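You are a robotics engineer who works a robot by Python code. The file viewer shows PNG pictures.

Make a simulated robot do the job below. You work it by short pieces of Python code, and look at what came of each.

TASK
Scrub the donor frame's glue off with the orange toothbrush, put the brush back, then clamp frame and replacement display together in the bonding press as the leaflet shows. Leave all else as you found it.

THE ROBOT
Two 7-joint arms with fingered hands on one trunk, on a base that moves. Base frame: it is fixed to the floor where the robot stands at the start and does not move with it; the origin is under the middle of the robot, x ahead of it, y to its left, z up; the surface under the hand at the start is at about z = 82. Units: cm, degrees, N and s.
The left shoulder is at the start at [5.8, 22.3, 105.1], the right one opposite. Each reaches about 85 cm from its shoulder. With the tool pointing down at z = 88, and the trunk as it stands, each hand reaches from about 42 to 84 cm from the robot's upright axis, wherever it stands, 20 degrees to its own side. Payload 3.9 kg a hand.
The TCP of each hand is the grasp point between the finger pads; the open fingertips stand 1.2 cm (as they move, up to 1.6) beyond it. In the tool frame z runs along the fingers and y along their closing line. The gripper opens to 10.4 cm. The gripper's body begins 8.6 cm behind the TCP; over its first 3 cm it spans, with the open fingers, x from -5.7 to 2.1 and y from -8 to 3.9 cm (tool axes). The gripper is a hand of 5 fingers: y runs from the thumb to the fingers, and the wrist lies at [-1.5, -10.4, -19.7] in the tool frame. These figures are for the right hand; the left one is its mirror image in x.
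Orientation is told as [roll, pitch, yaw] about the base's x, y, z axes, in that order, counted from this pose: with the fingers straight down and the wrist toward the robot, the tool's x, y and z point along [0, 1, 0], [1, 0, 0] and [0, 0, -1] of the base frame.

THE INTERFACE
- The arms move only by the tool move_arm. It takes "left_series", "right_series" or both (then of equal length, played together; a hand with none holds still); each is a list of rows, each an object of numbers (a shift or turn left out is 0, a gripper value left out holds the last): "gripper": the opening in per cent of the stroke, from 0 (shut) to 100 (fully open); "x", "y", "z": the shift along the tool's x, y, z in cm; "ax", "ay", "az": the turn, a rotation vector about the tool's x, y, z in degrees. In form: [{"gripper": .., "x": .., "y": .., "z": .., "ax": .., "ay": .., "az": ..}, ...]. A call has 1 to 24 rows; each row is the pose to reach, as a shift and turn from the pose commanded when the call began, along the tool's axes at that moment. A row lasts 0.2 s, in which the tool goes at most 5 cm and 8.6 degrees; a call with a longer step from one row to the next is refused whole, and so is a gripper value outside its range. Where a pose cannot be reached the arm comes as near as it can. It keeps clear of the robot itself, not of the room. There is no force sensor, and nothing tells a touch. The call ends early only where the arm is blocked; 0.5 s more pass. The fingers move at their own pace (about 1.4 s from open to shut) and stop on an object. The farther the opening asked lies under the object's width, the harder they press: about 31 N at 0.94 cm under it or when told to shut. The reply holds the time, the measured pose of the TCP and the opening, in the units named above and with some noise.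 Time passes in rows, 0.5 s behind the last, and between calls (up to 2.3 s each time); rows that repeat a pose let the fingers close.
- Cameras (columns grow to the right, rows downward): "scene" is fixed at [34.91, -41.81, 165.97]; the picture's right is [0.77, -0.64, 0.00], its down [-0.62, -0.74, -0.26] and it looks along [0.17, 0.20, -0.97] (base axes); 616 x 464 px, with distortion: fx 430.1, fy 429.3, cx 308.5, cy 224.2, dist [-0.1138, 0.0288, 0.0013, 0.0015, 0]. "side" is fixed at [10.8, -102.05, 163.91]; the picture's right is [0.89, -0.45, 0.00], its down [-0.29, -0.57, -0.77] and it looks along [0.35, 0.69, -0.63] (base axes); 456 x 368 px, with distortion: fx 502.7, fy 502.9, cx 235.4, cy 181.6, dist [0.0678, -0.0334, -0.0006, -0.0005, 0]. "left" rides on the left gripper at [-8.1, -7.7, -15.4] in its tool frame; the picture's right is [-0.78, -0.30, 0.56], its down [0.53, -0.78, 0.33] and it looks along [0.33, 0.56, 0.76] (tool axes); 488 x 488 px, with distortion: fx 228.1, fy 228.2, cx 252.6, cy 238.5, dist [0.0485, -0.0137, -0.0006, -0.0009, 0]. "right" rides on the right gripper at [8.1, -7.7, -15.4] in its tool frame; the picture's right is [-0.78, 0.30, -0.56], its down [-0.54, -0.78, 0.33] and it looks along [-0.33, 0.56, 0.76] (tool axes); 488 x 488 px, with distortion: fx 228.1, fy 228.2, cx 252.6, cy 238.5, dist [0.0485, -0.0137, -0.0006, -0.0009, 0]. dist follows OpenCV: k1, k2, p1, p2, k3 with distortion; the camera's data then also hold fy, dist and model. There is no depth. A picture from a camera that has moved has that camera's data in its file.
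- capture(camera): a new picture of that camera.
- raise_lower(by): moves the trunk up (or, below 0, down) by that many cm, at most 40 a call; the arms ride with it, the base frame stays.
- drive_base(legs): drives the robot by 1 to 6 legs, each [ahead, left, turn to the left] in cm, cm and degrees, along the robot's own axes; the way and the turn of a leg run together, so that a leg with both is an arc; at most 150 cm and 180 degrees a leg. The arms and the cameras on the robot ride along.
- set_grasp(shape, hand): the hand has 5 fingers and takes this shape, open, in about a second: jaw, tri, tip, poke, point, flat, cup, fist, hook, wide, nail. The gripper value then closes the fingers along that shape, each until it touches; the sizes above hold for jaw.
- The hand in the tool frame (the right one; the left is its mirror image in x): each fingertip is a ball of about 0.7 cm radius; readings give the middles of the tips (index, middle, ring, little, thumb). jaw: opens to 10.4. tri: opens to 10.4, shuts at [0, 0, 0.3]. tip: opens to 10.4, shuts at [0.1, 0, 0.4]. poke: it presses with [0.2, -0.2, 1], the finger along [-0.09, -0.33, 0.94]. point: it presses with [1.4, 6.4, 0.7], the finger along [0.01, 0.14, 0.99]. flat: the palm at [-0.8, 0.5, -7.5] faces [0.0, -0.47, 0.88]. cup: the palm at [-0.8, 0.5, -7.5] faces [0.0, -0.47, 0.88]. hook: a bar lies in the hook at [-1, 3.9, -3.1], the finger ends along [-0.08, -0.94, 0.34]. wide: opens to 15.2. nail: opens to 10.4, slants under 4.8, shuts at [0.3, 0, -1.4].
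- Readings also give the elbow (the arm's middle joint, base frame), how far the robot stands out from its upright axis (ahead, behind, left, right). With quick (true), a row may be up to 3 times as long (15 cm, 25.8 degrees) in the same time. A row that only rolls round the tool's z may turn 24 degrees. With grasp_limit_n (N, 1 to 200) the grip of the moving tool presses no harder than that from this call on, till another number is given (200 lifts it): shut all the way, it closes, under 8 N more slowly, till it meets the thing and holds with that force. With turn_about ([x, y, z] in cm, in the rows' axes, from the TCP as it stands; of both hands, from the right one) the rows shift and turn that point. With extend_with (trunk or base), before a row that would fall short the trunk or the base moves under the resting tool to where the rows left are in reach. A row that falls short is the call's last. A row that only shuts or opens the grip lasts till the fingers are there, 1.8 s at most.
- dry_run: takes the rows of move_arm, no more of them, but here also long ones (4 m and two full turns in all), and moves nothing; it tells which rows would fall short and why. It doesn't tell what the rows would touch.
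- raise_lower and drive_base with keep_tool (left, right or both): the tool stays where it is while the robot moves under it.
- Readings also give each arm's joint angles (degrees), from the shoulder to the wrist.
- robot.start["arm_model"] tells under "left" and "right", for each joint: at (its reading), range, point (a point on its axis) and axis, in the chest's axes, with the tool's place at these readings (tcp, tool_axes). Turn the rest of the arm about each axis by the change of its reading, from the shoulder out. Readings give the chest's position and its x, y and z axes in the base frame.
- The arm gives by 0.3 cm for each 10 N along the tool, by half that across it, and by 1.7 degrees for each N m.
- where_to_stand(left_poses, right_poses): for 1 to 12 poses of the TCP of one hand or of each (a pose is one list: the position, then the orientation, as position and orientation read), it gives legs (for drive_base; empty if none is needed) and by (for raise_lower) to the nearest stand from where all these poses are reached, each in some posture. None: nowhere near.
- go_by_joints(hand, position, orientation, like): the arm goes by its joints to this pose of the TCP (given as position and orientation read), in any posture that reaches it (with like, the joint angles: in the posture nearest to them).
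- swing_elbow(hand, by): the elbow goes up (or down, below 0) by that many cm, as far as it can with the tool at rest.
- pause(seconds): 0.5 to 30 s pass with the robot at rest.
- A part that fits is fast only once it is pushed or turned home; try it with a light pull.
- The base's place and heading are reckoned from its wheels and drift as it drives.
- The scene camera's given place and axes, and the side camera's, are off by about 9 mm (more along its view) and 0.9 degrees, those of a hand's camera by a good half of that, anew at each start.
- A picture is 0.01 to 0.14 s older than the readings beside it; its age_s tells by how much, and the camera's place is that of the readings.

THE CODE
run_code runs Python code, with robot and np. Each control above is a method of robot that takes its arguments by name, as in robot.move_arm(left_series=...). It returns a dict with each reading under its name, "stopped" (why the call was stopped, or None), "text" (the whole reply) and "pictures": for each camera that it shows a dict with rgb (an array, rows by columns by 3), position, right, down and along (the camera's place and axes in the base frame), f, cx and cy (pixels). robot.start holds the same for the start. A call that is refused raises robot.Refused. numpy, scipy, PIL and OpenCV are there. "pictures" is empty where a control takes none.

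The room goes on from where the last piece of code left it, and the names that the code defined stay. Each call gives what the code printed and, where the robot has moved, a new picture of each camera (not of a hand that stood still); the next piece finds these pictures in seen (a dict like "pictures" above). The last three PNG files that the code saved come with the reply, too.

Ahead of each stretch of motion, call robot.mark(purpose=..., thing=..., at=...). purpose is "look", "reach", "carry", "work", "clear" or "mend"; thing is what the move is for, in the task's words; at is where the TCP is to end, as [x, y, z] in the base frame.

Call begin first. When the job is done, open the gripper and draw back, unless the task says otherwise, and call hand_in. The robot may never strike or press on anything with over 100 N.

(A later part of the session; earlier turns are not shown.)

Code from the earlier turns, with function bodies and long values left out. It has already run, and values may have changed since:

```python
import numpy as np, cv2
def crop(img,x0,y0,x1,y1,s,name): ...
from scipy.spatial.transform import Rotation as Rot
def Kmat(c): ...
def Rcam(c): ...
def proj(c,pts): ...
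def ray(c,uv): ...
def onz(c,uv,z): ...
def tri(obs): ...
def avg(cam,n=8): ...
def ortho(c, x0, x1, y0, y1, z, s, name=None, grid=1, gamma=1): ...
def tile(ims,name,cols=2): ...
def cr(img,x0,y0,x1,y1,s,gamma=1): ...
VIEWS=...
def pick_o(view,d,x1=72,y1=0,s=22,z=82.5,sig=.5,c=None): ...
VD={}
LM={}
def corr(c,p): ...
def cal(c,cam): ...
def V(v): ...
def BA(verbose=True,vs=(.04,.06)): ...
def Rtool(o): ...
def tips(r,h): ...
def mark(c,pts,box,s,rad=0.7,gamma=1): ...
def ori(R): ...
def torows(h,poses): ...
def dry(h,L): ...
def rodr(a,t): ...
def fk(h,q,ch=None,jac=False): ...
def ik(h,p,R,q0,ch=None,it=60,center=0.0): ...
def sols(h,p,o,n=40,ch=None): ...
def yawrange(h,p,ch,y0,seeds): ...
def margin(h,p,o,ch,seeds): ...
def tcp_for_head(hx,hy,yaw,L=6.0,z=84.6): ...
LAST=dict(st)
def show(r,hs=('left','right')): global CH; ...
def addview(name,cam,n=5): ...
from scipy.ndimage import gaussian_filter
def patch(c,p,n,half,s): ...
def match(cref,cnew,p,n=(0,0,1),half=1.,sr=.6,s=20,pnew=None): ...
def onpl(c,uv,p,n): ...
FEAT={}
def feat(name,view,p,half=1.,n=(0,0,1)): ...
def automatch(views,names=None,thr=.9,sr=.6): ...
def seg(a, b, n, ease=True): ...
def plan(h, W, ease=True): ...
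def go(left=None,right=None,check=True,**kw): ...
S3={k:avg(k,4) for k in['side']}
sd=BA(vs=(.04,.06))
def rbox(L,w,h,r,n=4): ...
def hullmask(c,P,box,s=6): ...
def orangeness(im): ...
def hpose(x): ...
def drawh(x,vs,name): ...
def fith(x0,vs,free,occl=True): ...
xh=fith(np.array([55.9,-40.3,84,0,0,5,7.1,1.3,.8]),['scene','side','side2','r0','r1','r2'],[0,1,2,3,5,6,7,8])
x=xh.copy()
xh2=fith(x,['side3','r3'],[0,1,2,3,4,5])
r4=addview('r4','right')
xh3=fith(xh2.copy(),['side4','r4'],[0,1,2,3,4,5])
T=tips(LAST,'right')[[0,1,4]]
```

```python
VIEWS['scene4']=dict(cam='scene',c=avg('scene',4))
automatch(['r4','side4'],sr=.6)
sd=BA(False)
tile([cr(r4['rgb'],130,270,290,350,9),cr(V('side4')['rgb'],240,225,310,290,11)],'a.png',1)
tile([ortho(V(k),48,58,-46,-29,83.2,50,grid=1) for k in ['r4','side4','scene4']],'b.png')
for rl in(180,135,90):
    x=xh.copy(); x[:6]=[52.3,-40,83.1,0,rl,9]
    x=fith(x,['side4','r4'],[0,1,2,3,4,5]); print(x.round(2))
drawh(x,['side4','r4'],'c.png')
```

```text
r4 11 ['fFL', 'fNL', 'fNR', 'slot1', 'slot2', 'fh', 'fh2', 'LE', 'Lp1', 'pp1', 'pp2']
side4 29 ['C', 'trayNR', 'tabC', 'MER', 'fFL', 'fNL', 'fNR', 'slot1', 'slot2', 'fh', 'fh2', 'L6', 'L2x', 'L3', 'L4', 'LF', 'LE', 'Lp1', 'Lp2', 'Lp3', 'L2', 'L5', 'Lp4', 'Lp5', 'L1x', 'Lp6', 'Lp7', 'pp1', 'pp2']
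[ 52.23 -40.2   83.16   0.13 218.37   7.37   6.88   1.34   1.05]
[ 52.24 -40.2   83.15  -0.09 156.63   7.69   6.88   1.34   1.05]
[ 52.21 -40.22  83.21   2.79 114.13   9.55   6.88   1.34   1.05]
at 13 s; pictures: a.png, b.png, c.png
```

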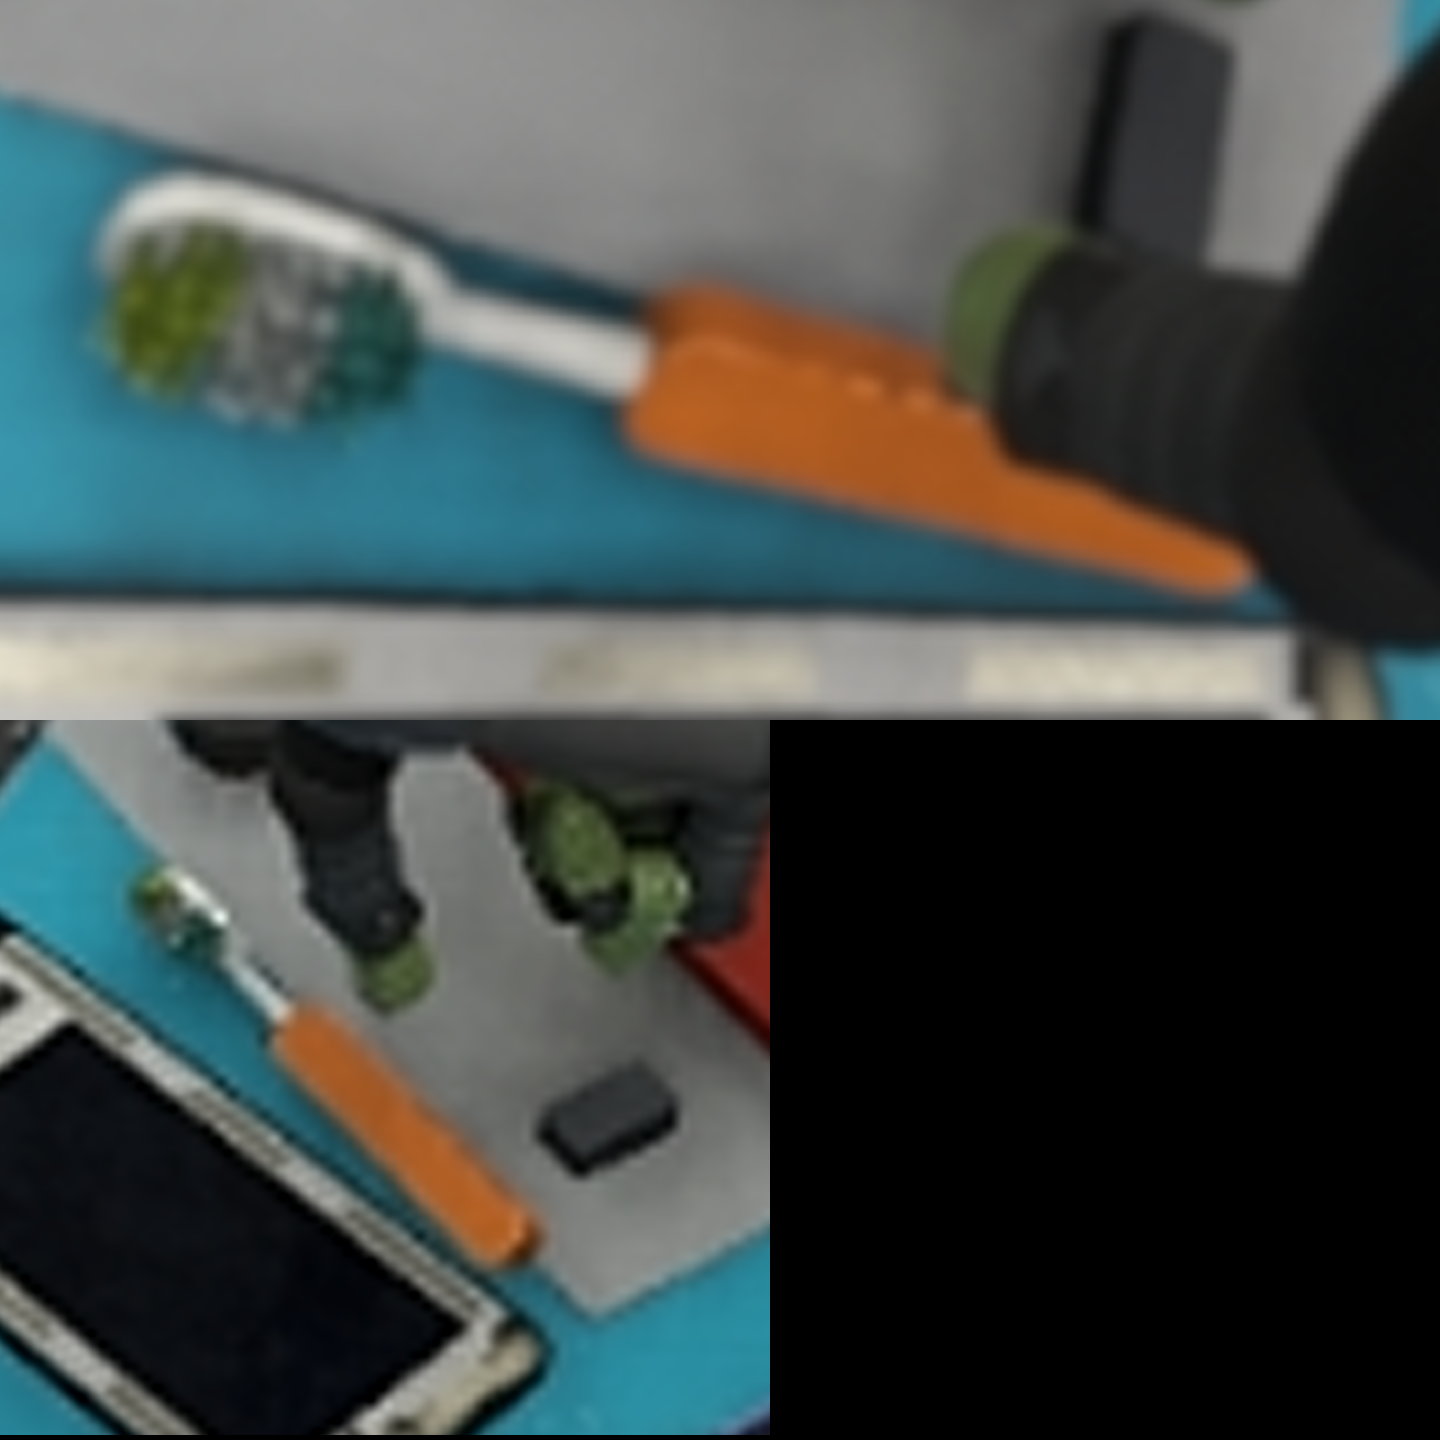

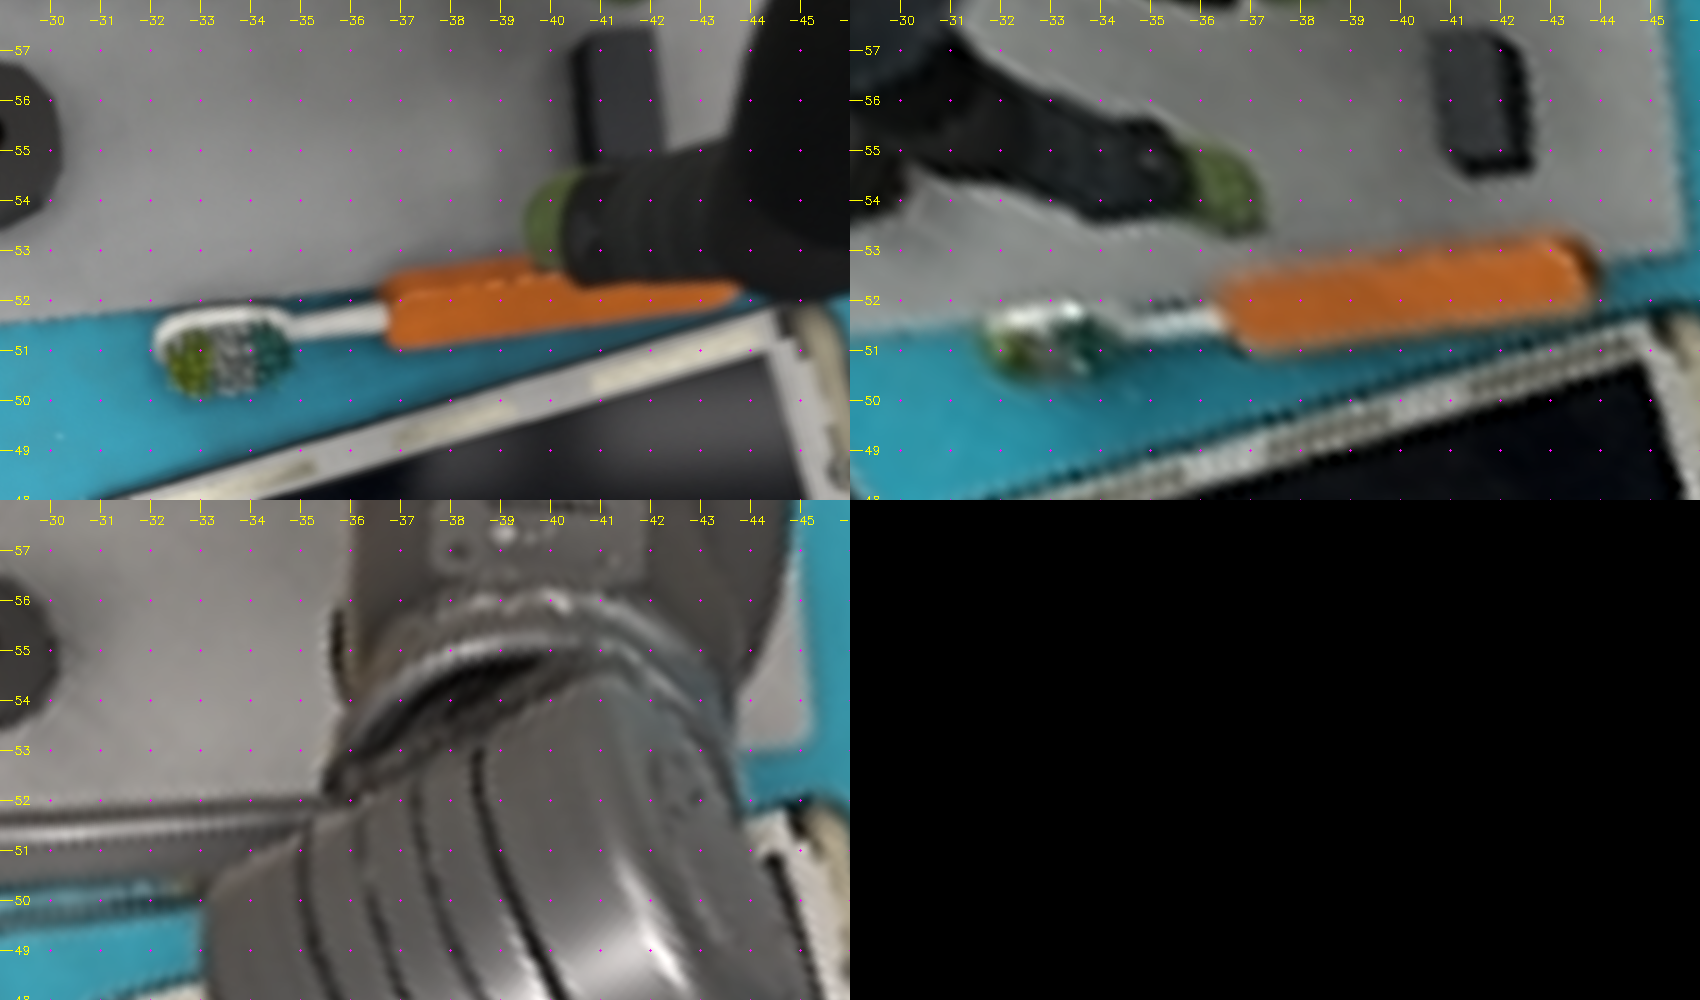

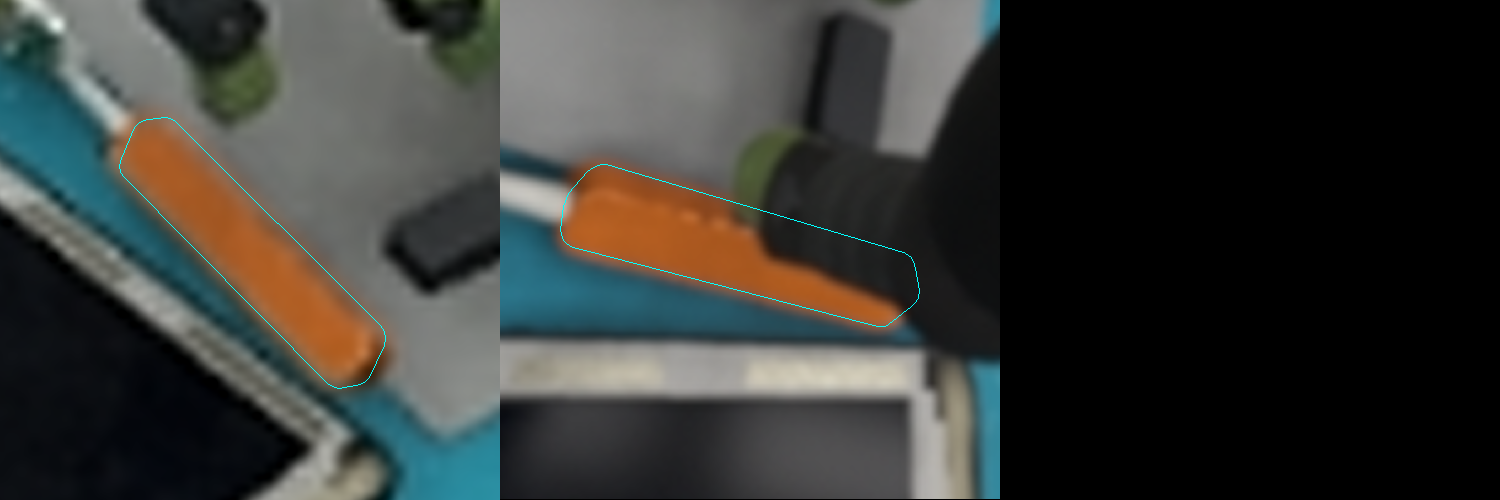

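```python
for nme,p in dict(sp1=[50.45,-34.1,82.5],sp2=[49.45,-30.25,82.5],sp3=[52.1,-46.9,82.5],sp4=[41.45,-41.8,82.5]).items():
    ims=[]; ob=[]
    for v in ['r1','r2','r3','r4','r0','side','side2','scene']:
        c=V(v); I,a,b,ok=patch(c,np.array(p),(0,0,1),.7,20)
        if not ok: continue
        g=I[...,0]; g=gaussian_filter(g,1.5)-gaussian_filter(g,6); j,i=np.unravel_index(g[3:-3,3:-3].argmax(),(23,23)); j+=3;i+=3
        q=np.array(p)+a*(i-14)/20+b*(j-14)/20
        if g[j,i]>2.5 and I[...,2].min()>80: ob.append((c,proj(c,q))); print(nme,v,q.round(2),round(float(g[j,i]),1))
    if len(ob)>1: print(nme,tri(ob))
tile([ortho(V('scene1'),44,74,-68,-36,82.5,24,grid=2),ortho(V('side'),44,74,-68,-36,82.5,24,grid=2)],'a.png')
```

```text
sp1 r1 [ 50.4 -34.1  82.5] 7.4
sp1 r2 [ 50.4 -34.1  82.5] 10.1
sp1 r3 [ 50.4 -34.1  82.5] 10.7
sp1 r0 [ 50.35 -34.1   82.5 ] 3.7
sp1 side [ 50.4 -34.1  82.5] 8.6
sp1 side2 [ 50.4  -34.05  82.5 ] 8.9
sp1 scene [ 50.3 -34.   82.5] 3.0
sp1 (array([ 50.37436143, -34.08162215,  82.5152217 ]), [array([-0.3,  0.1]), array([-0.4,  0.2]), array([-0.4,  0.2]), array([ 0. , -0.2]), array([-0.1, -0.1]), array([-0. ,  0.1]), array([0.6, 0.1])])
sp2 r1 [ 49.3 -30.2  82.5] 5.9
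sp2 r2 [ 49.35 -30.15  82.5 ] 6.9
sp2 r3 [ 49.35 -30.15  82.5 ] 7.3
sp2 r4 [ 49.35 -30.2   82.5 ] 8.5
sp2 r0 [ 49.3  -30.15  82.5 ] 6.5
sp2 (array([ 49.34374783, -30.16901068,  82.44030375]), [array([ 0.1, -0.5]), array([0.2, 0.3]), array([0.2, 0.4]), array([-0.6,  0. ]), array([0.1, 0. ])])
sp3 r0 [ 51.55 -46.35  82.5 ] 14.5
sp3 side [ 52.05 -47.15  82.5 ] 9.1
sp3 side2 [ 52.05 -47.15  82.5 ] 8.0
sp3 scene [ 52.05 -47.3   82.5 ] 12.9
sp3 (array([ 52.17580445, -46.98117875,  82.02465346]), [array([ 1.5, -0.3]), array([-0.1,  0.7]), array([-0.1,  0.7]), array([-1.1, -1.5])])
sp4 r1 [ 41.35 -41.95  82.5 ] 12.4
sp4 r0 [ 41.4  -41.95  82.5 ] 2.7
sp4 side [ 41.35 -41.9   82.5 ] 5.8
sp4 side2 [ 41.35 -41.85  82.5 ] 4.7
sp4 scene [ 41.25 -42.    82.5 ] 13.4
sp4 (array([ 41.32373135, -41.93984501,  82.56855676]), [array([-0.2,  0.7]), array([0. , 0.3]), array([-0., -0.]), array([0.1, 0.1]), array([ 0.1, -0.5])])
at 13 s; pictures: a.png
```

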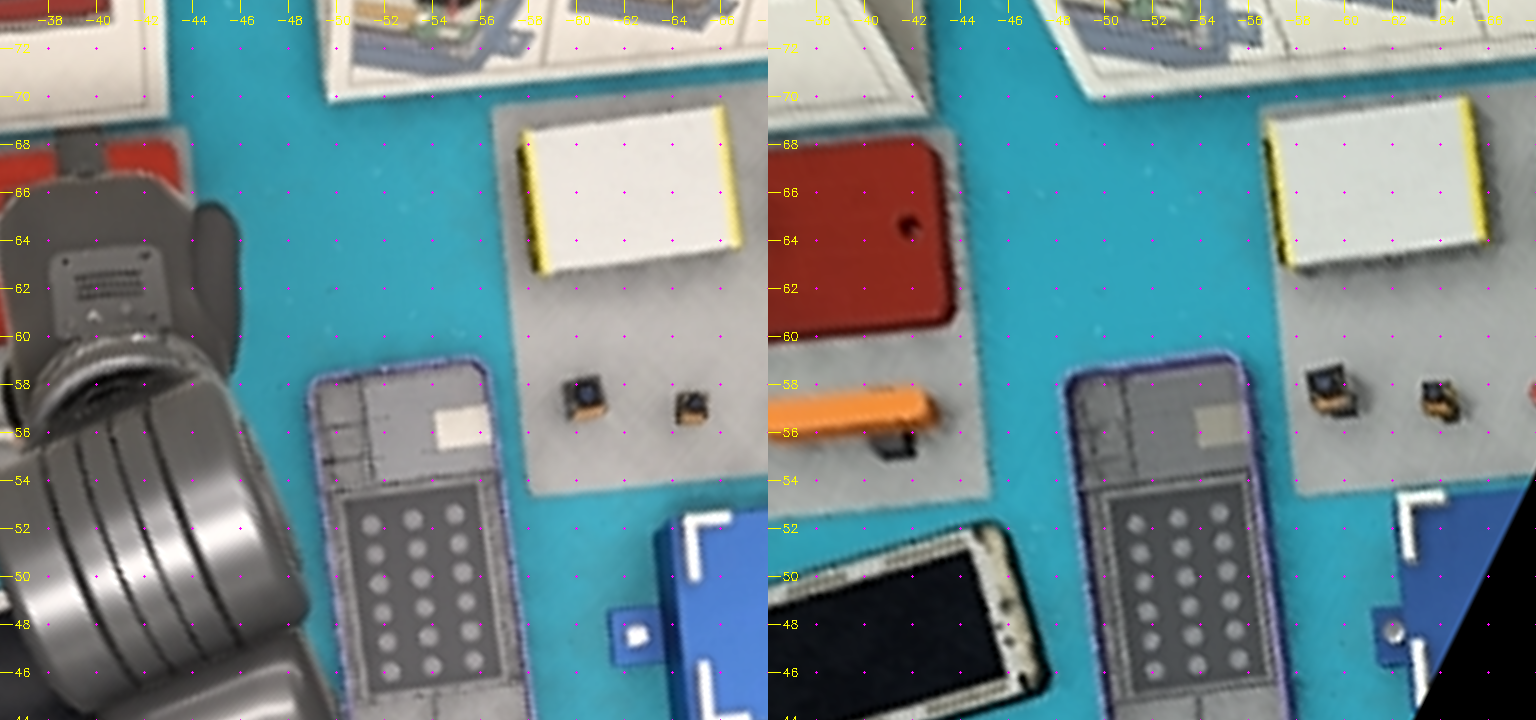

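```python
print(VD['r4'].round(2))
robot.mark(purpose='mend',thing='orange toothbrush',at=[52.2,-38.45,83.6])
r=go(right=plan('right',[([52.2,-38.45,85.2],[0,0,8],22,4),([52.2,-38.45,83.65],None,None,4)]))
r5=addview('r5','right'); VIEWS['side5']=dict(cam='side',c=avg('side',4))
T=tips(LAST,'right')[[0,1,4]]; print(T.round(2))
tile([mark(r5,T,(160,210,320,370),5),mark(V('side5'),T,(245,220,315,290),11)],'a.png')
```

```text
[-0.03 -0.01  0.03  0.03 -0.01  0.01]
t 15.4 stopped None base [-0.18, 0.06, -0.2] chest [1.96, -0.23, 105.75]
right [52.26, -38.38, 83.58] [-0.1, -0.1, 8.0] cmd [ 52.2  -38.45  83.65] [0. 0. 8.] w 2.24 q [ 60.  75. -47. 107.  68. -63.  23.]
   tips [[0.93, 1.83, 0.36], [-0.86, 1.79, 0.4], [-2.56, -0.6, -5.53], [-3.62, -0.86, -6.2], [-0.05, -1.92, 0.24]]
[[ 53.94 -37.2   83.22]
 [ 54.15 -38.98  83.18]
 [ 50.37 -38.7   83.34]]
at 15 s; pictures: scene, right, side, a.png
```

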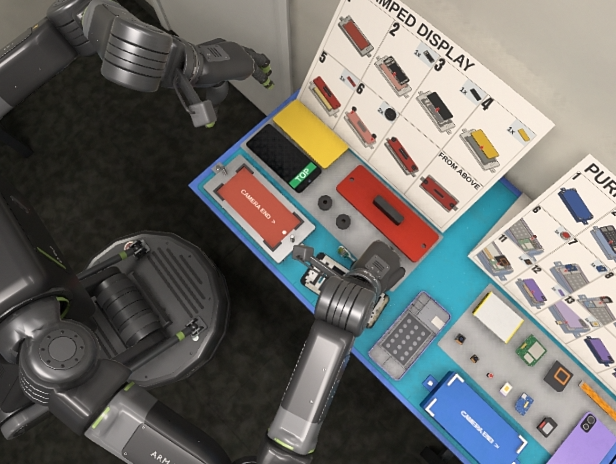

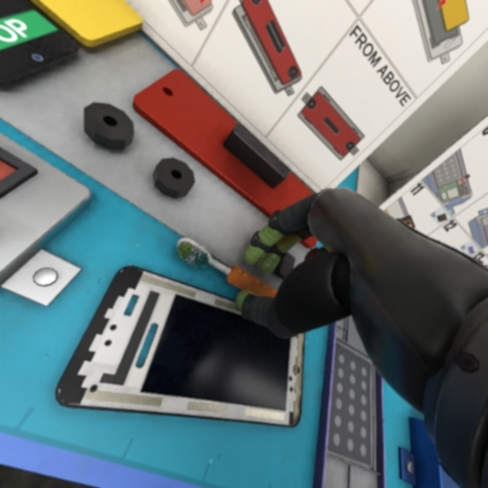

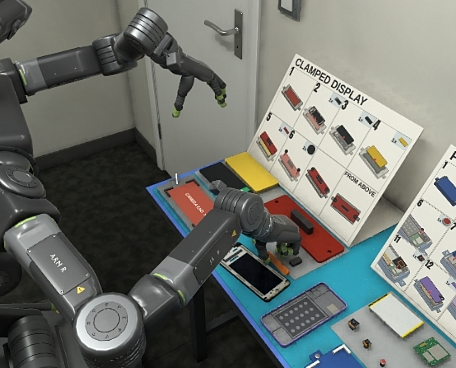

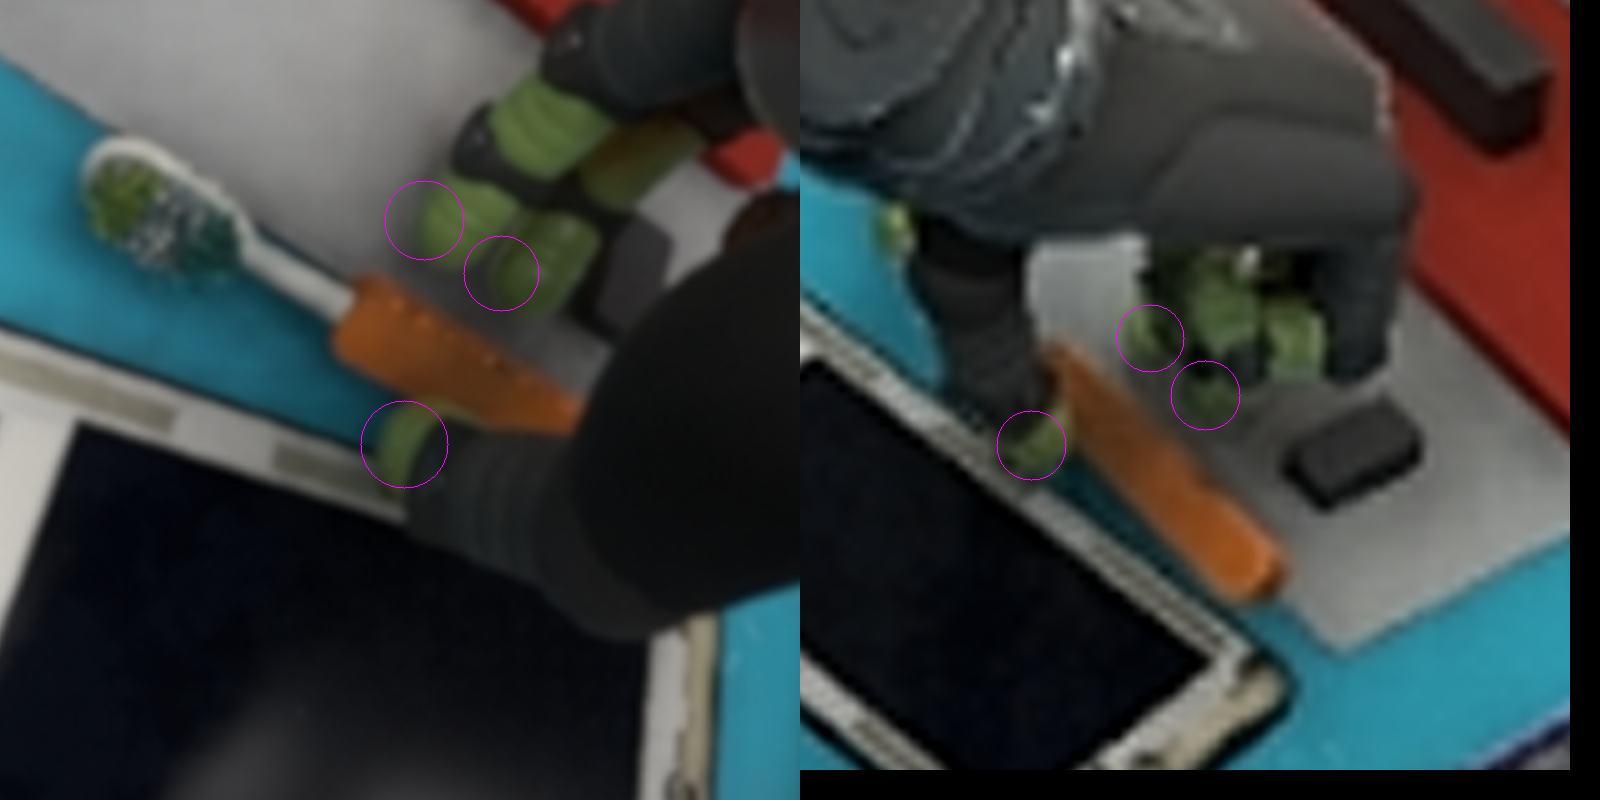

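```python
r=go(right=plan('right',[([52.2,-38.45,83.5],None,None,1),(None,None,None,2),(None,None,0,1),(None,None,0,2)]),grasp_limit_n=6)
def look(n,box1=(160,210,320,370),box2=(245,220,315,290),h='right',ti=(0,1,4)):
    a=addview(h[0]+str(n),h,4); VIEWS['side%s'%n]=dict(cam='side',c=avg('side',3))
    T=tips(LAST,h)[list(ti)]; print(T.round(2))
    tile([mark(a,T,box1,800/(box1[2]-box1[0])),mark(V('side%s'%n),T,box2,800/(box2[2]-box2[0]))],'a.png'); return a
r6=look(6)
```

```text
t 17.9 stopped None base [-0.18, 0.06, -0.2] chest [1.93, -0.2, 105.75]
right [52.27, -38.37, 83.53] [-0.1, -0.1, 8.0] cmd [ 52.2  -38.45  83.5 ] [0. 0. 8.] w 0.58 q [ 60.  74. -47. 107.  68. -63.  22.]
   tips [[0.93, 0.59, 0.28], [-0.88, 0.56, 0.4], [-2.46, -0.69, -6.26], [-3.57, -0.66, -6.66], [0.0, -1.48, 0.23]]
[[ 52.73 -37.37  83.25]
 [ 52.95 -39.16  83.13]
 [ 50.8  -38.58  83.3 ]]
at 18 s; pictures: scene, right, side, a.png
```

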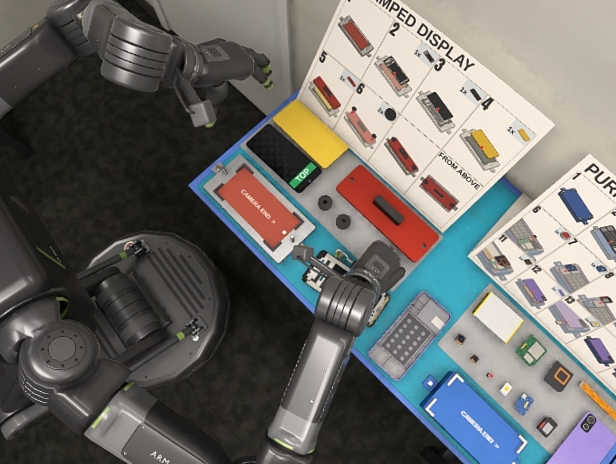

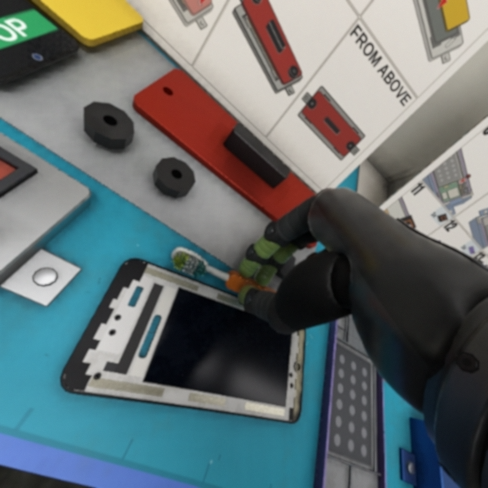

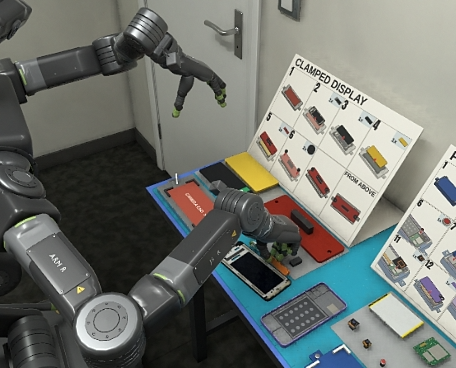

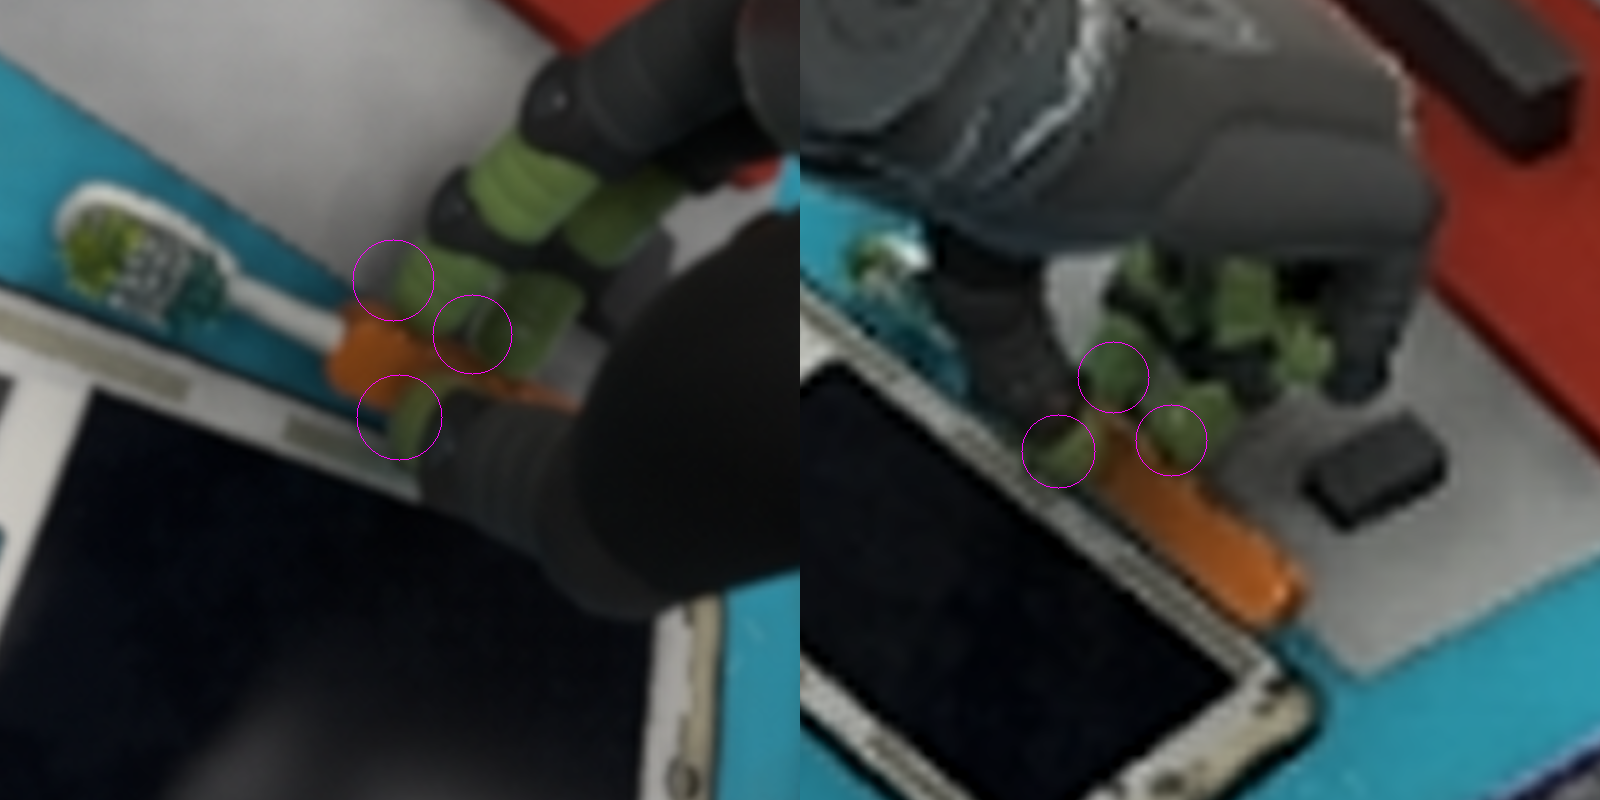

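```python
robot.mark(purpose='mend',thing='orange toothbrush',at=[53,-39,86.5])
r=go(right=plan('right',[([52.2,-38.45,85.1],None,None,3),([53,-39,86.5],None,None,2)],ease=False))
r7=look(7)
```

```text
t 19.4 stopped None base [-0.18, 0.06, -0.2] chest [1.97, -0.23, 105.71]
right [52.86, -38.97, 86.58] [-0.1, 0.1, 7.9] cmd [ 53.  -39.   86.5] [0. 0. 8.] w 0.0 q [ 66.  74. -48. 105.  72. -67.  21.]
   tips [[0.84, 0.02, 0.34], [-0.91, 0.21, 0.34], [-2.47, -0.72, -5.64], [-3.58, -0.83, -6.5], [-0.08, -0.69, 0.32]]
[[ 52.76 -38.14  86.24]
 [ 53.19 -39.84  86.24]
 [ 52.19 -39.14  86.26]]
at 19 s; pictures: scene, right, side, a.png
```

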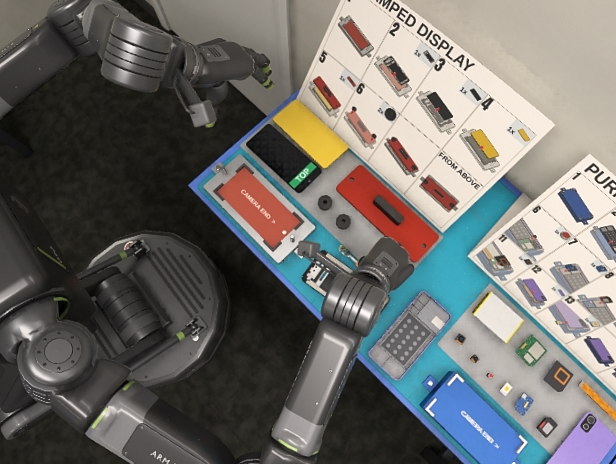

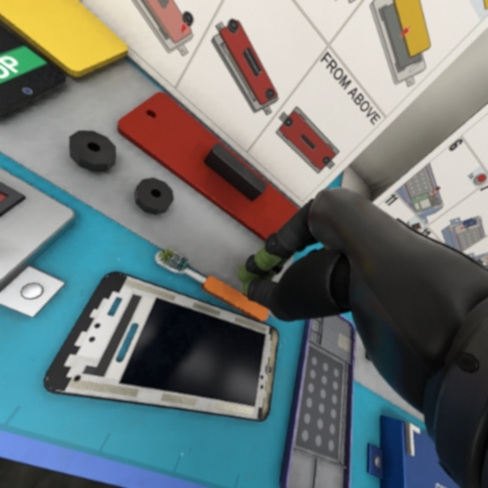

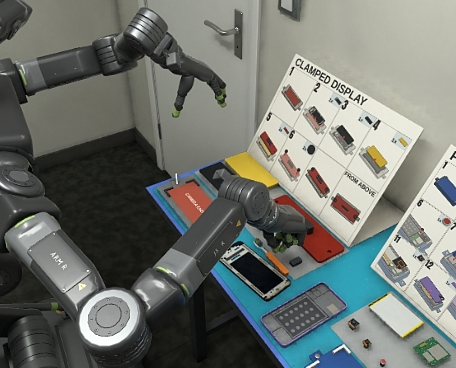

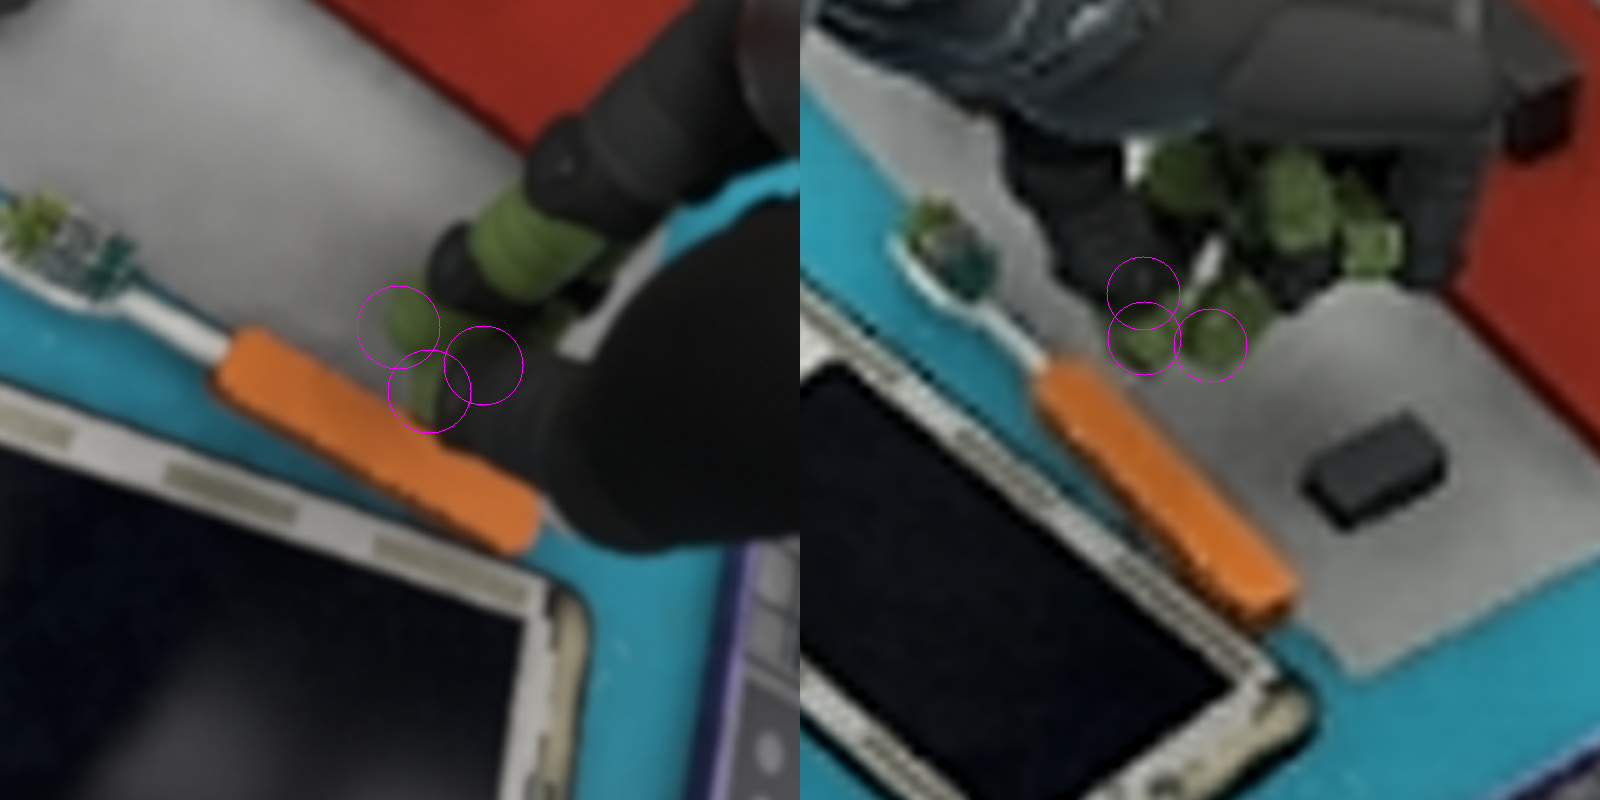

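```python
for n in ['fFL','fFR','fNL','fNR','slot1','slot2','fh','fh2']: FEAT.pop(n,None)
feat('tabR2','r5',[45.0,-28.1,82.85],1.1)
automatch(['r5','r6','r7'],sr=.6)
for v,vv in [('r5',r5),('r6',r6),('r7',r7)]:
    pass
sd=BA()
tile([cr(r7['rgb'],145,235,285,335,9),cr(V('side7')['rgb'],240,225,310,290,11)],'a.png',1)
tile([ortho(V(k),48,56,-46,-29,83.1,50,grid=1) for k in ['r7','side7','r6','side6','r5','side5']],'b.png')
x=xh.copy(); x[:6]=[52.2,-40.2,83.1,0,180,7]
xh7=fith(x,['side7','r7'],[0,1,2,3,4,5]); print(xh7.round(2))
drawh(xh7,['side7','r7'],'c.png')
```

```text
r5 3 ['LE', 'Lp1', 'pp1']
r6 3 ['LE', 'Lp1', 'pp1']
r7 6 ['LF', 'LE', 'Lp1', 'Lp2', 'pp1', 'pp2']
scene [-0.28 -0.02  0.7  -0.02 -0.4   0.42] +- [0.2  0.22 0.19 0.15 0.13 0.13]
side [-0.07 -0.83  0.21 -0.56 -0.06  0.23] +- [0.23 0.23 0.24 0.11 0.12 0.12]
left [-0.06  0.22  0.69  0.3  -0.05 -0.1 ] +- [0.14 0.13 0.14 0.15 0.18 0.15]
right [ 0.15  0.21 -0.22  0.11 -0.17 -0.22] +- [0.1  0.1  0.11 0.11 0.1  0.13]
scene 40 rms 0.17 [('Lp7', np.float64(0.5)), ('fFR', np.float64(0.4)), ('n2', np.float64(0.4))] []
side 38 rms 0.11 [('fNL', np.float64(0.3)), ('hL', np.float64(0.2)), ('gFR', np.float64(0.2))] []
r0 31 rms 0.37 [('gNR', np.float64(1.3)), ('fFL', np.float64(0.9)), ('fFR', np.float64(0.7))] [ 0.01  0.02  0.02  0.09  0.   -0.01]
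l0 20 rms 0.26 [('Lp7', np.float64(0.9)), ('n1', np.float64(0.4)), ('gNL', np.float64(0.4))] [-0.    0.    0.01  0.01 -0.   -0.  ]
r1 18 rms 0.19 [('pp2', np.float64(0.4)), ('hL', np.float64(0.3)), ('Lp2', np.float64(0.3))] [ 0.06 -0.02  0.06 -0.03 -0.05 -0.06]
scene1 33 rms 0.13 [('Lp7', np.float64(0.5)), ('pp2', np.float64(0.3)), ('fNL', np.float64(0.2))] []
side1 29 rms 0.20 [('Lp2', np.float64(0.9)), ('fNL', np.float64(0.3)), ('Lp3', np.float64(0.3))] []
r2 17 rms 0.53 [('slot2', np.float64(1.5)), ('trayNR', np.float64(1.2)), ('tm2', np.float64(0.7))] [ 0.07  0.04 -0.12 -0.05 -0.02  0.04]
side2 30 rms 0.10 [('fNL', np.float64(0.3)), ('tm2', np.float64(0.2)), ('pp2', np.float64(0.2))] []
r3 8 rms 0.25 [('slot2', np.float64(0.5)), ('slot1', np.float64(0.4)), ('trayNR', np.float64(0.3))] [ 0.02 -0.02  0.03 -0.05 -0.03 -0.05]
side3 28 rms 0.09 [('gNR', np.float64(0.3)), ('Lp7', np.float64(0.2)), ('fFL', np.float64(0.2))] []
r4 11 rms 0.22 [('fFL', np.float64(0.4)), ('fNL', np.float64(0.4)), ('slot2', np.float64(0.2))] [-0.   -0.02  0.03  0.02 -0.03 -0.01]
side4 29 rms 0.13 [('trayNR', np.float64(0.4)), ('Lp7', np.float64(0.3)), ('fNL', np.float64(0.3))] []
r5 3 rms 0.09 [('Lp1', np.float64(0.1)), ('pp1', np.float64(0.1)), ('LE', np.float64(0.1))] [ 0.   -0.04 -0.02 -0.03 -0.    0.04]
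r6 3 rms 0.20 [('LE', np.float64(0.2)), ('pp1', np.float64(0.2)), ('Lp1', np.float64(0.1))] [-0.11 -0.02  0.02 -0.03  0.11  0.02]
r7 6 rms 0.18 [('pp2', np.float64(0.3)), ('Lp1', np.float64(0.2)), ('Lp2', np.float64(0.1))] [-0.04  0.06 -0.03  0.09  0.02  0.02]
[ 52.26 -40.12  83.03   0.59 161.71   6.22   6.88   1.34   1.05]
at 19 s; pictures: a.png, b.png, c.png
```

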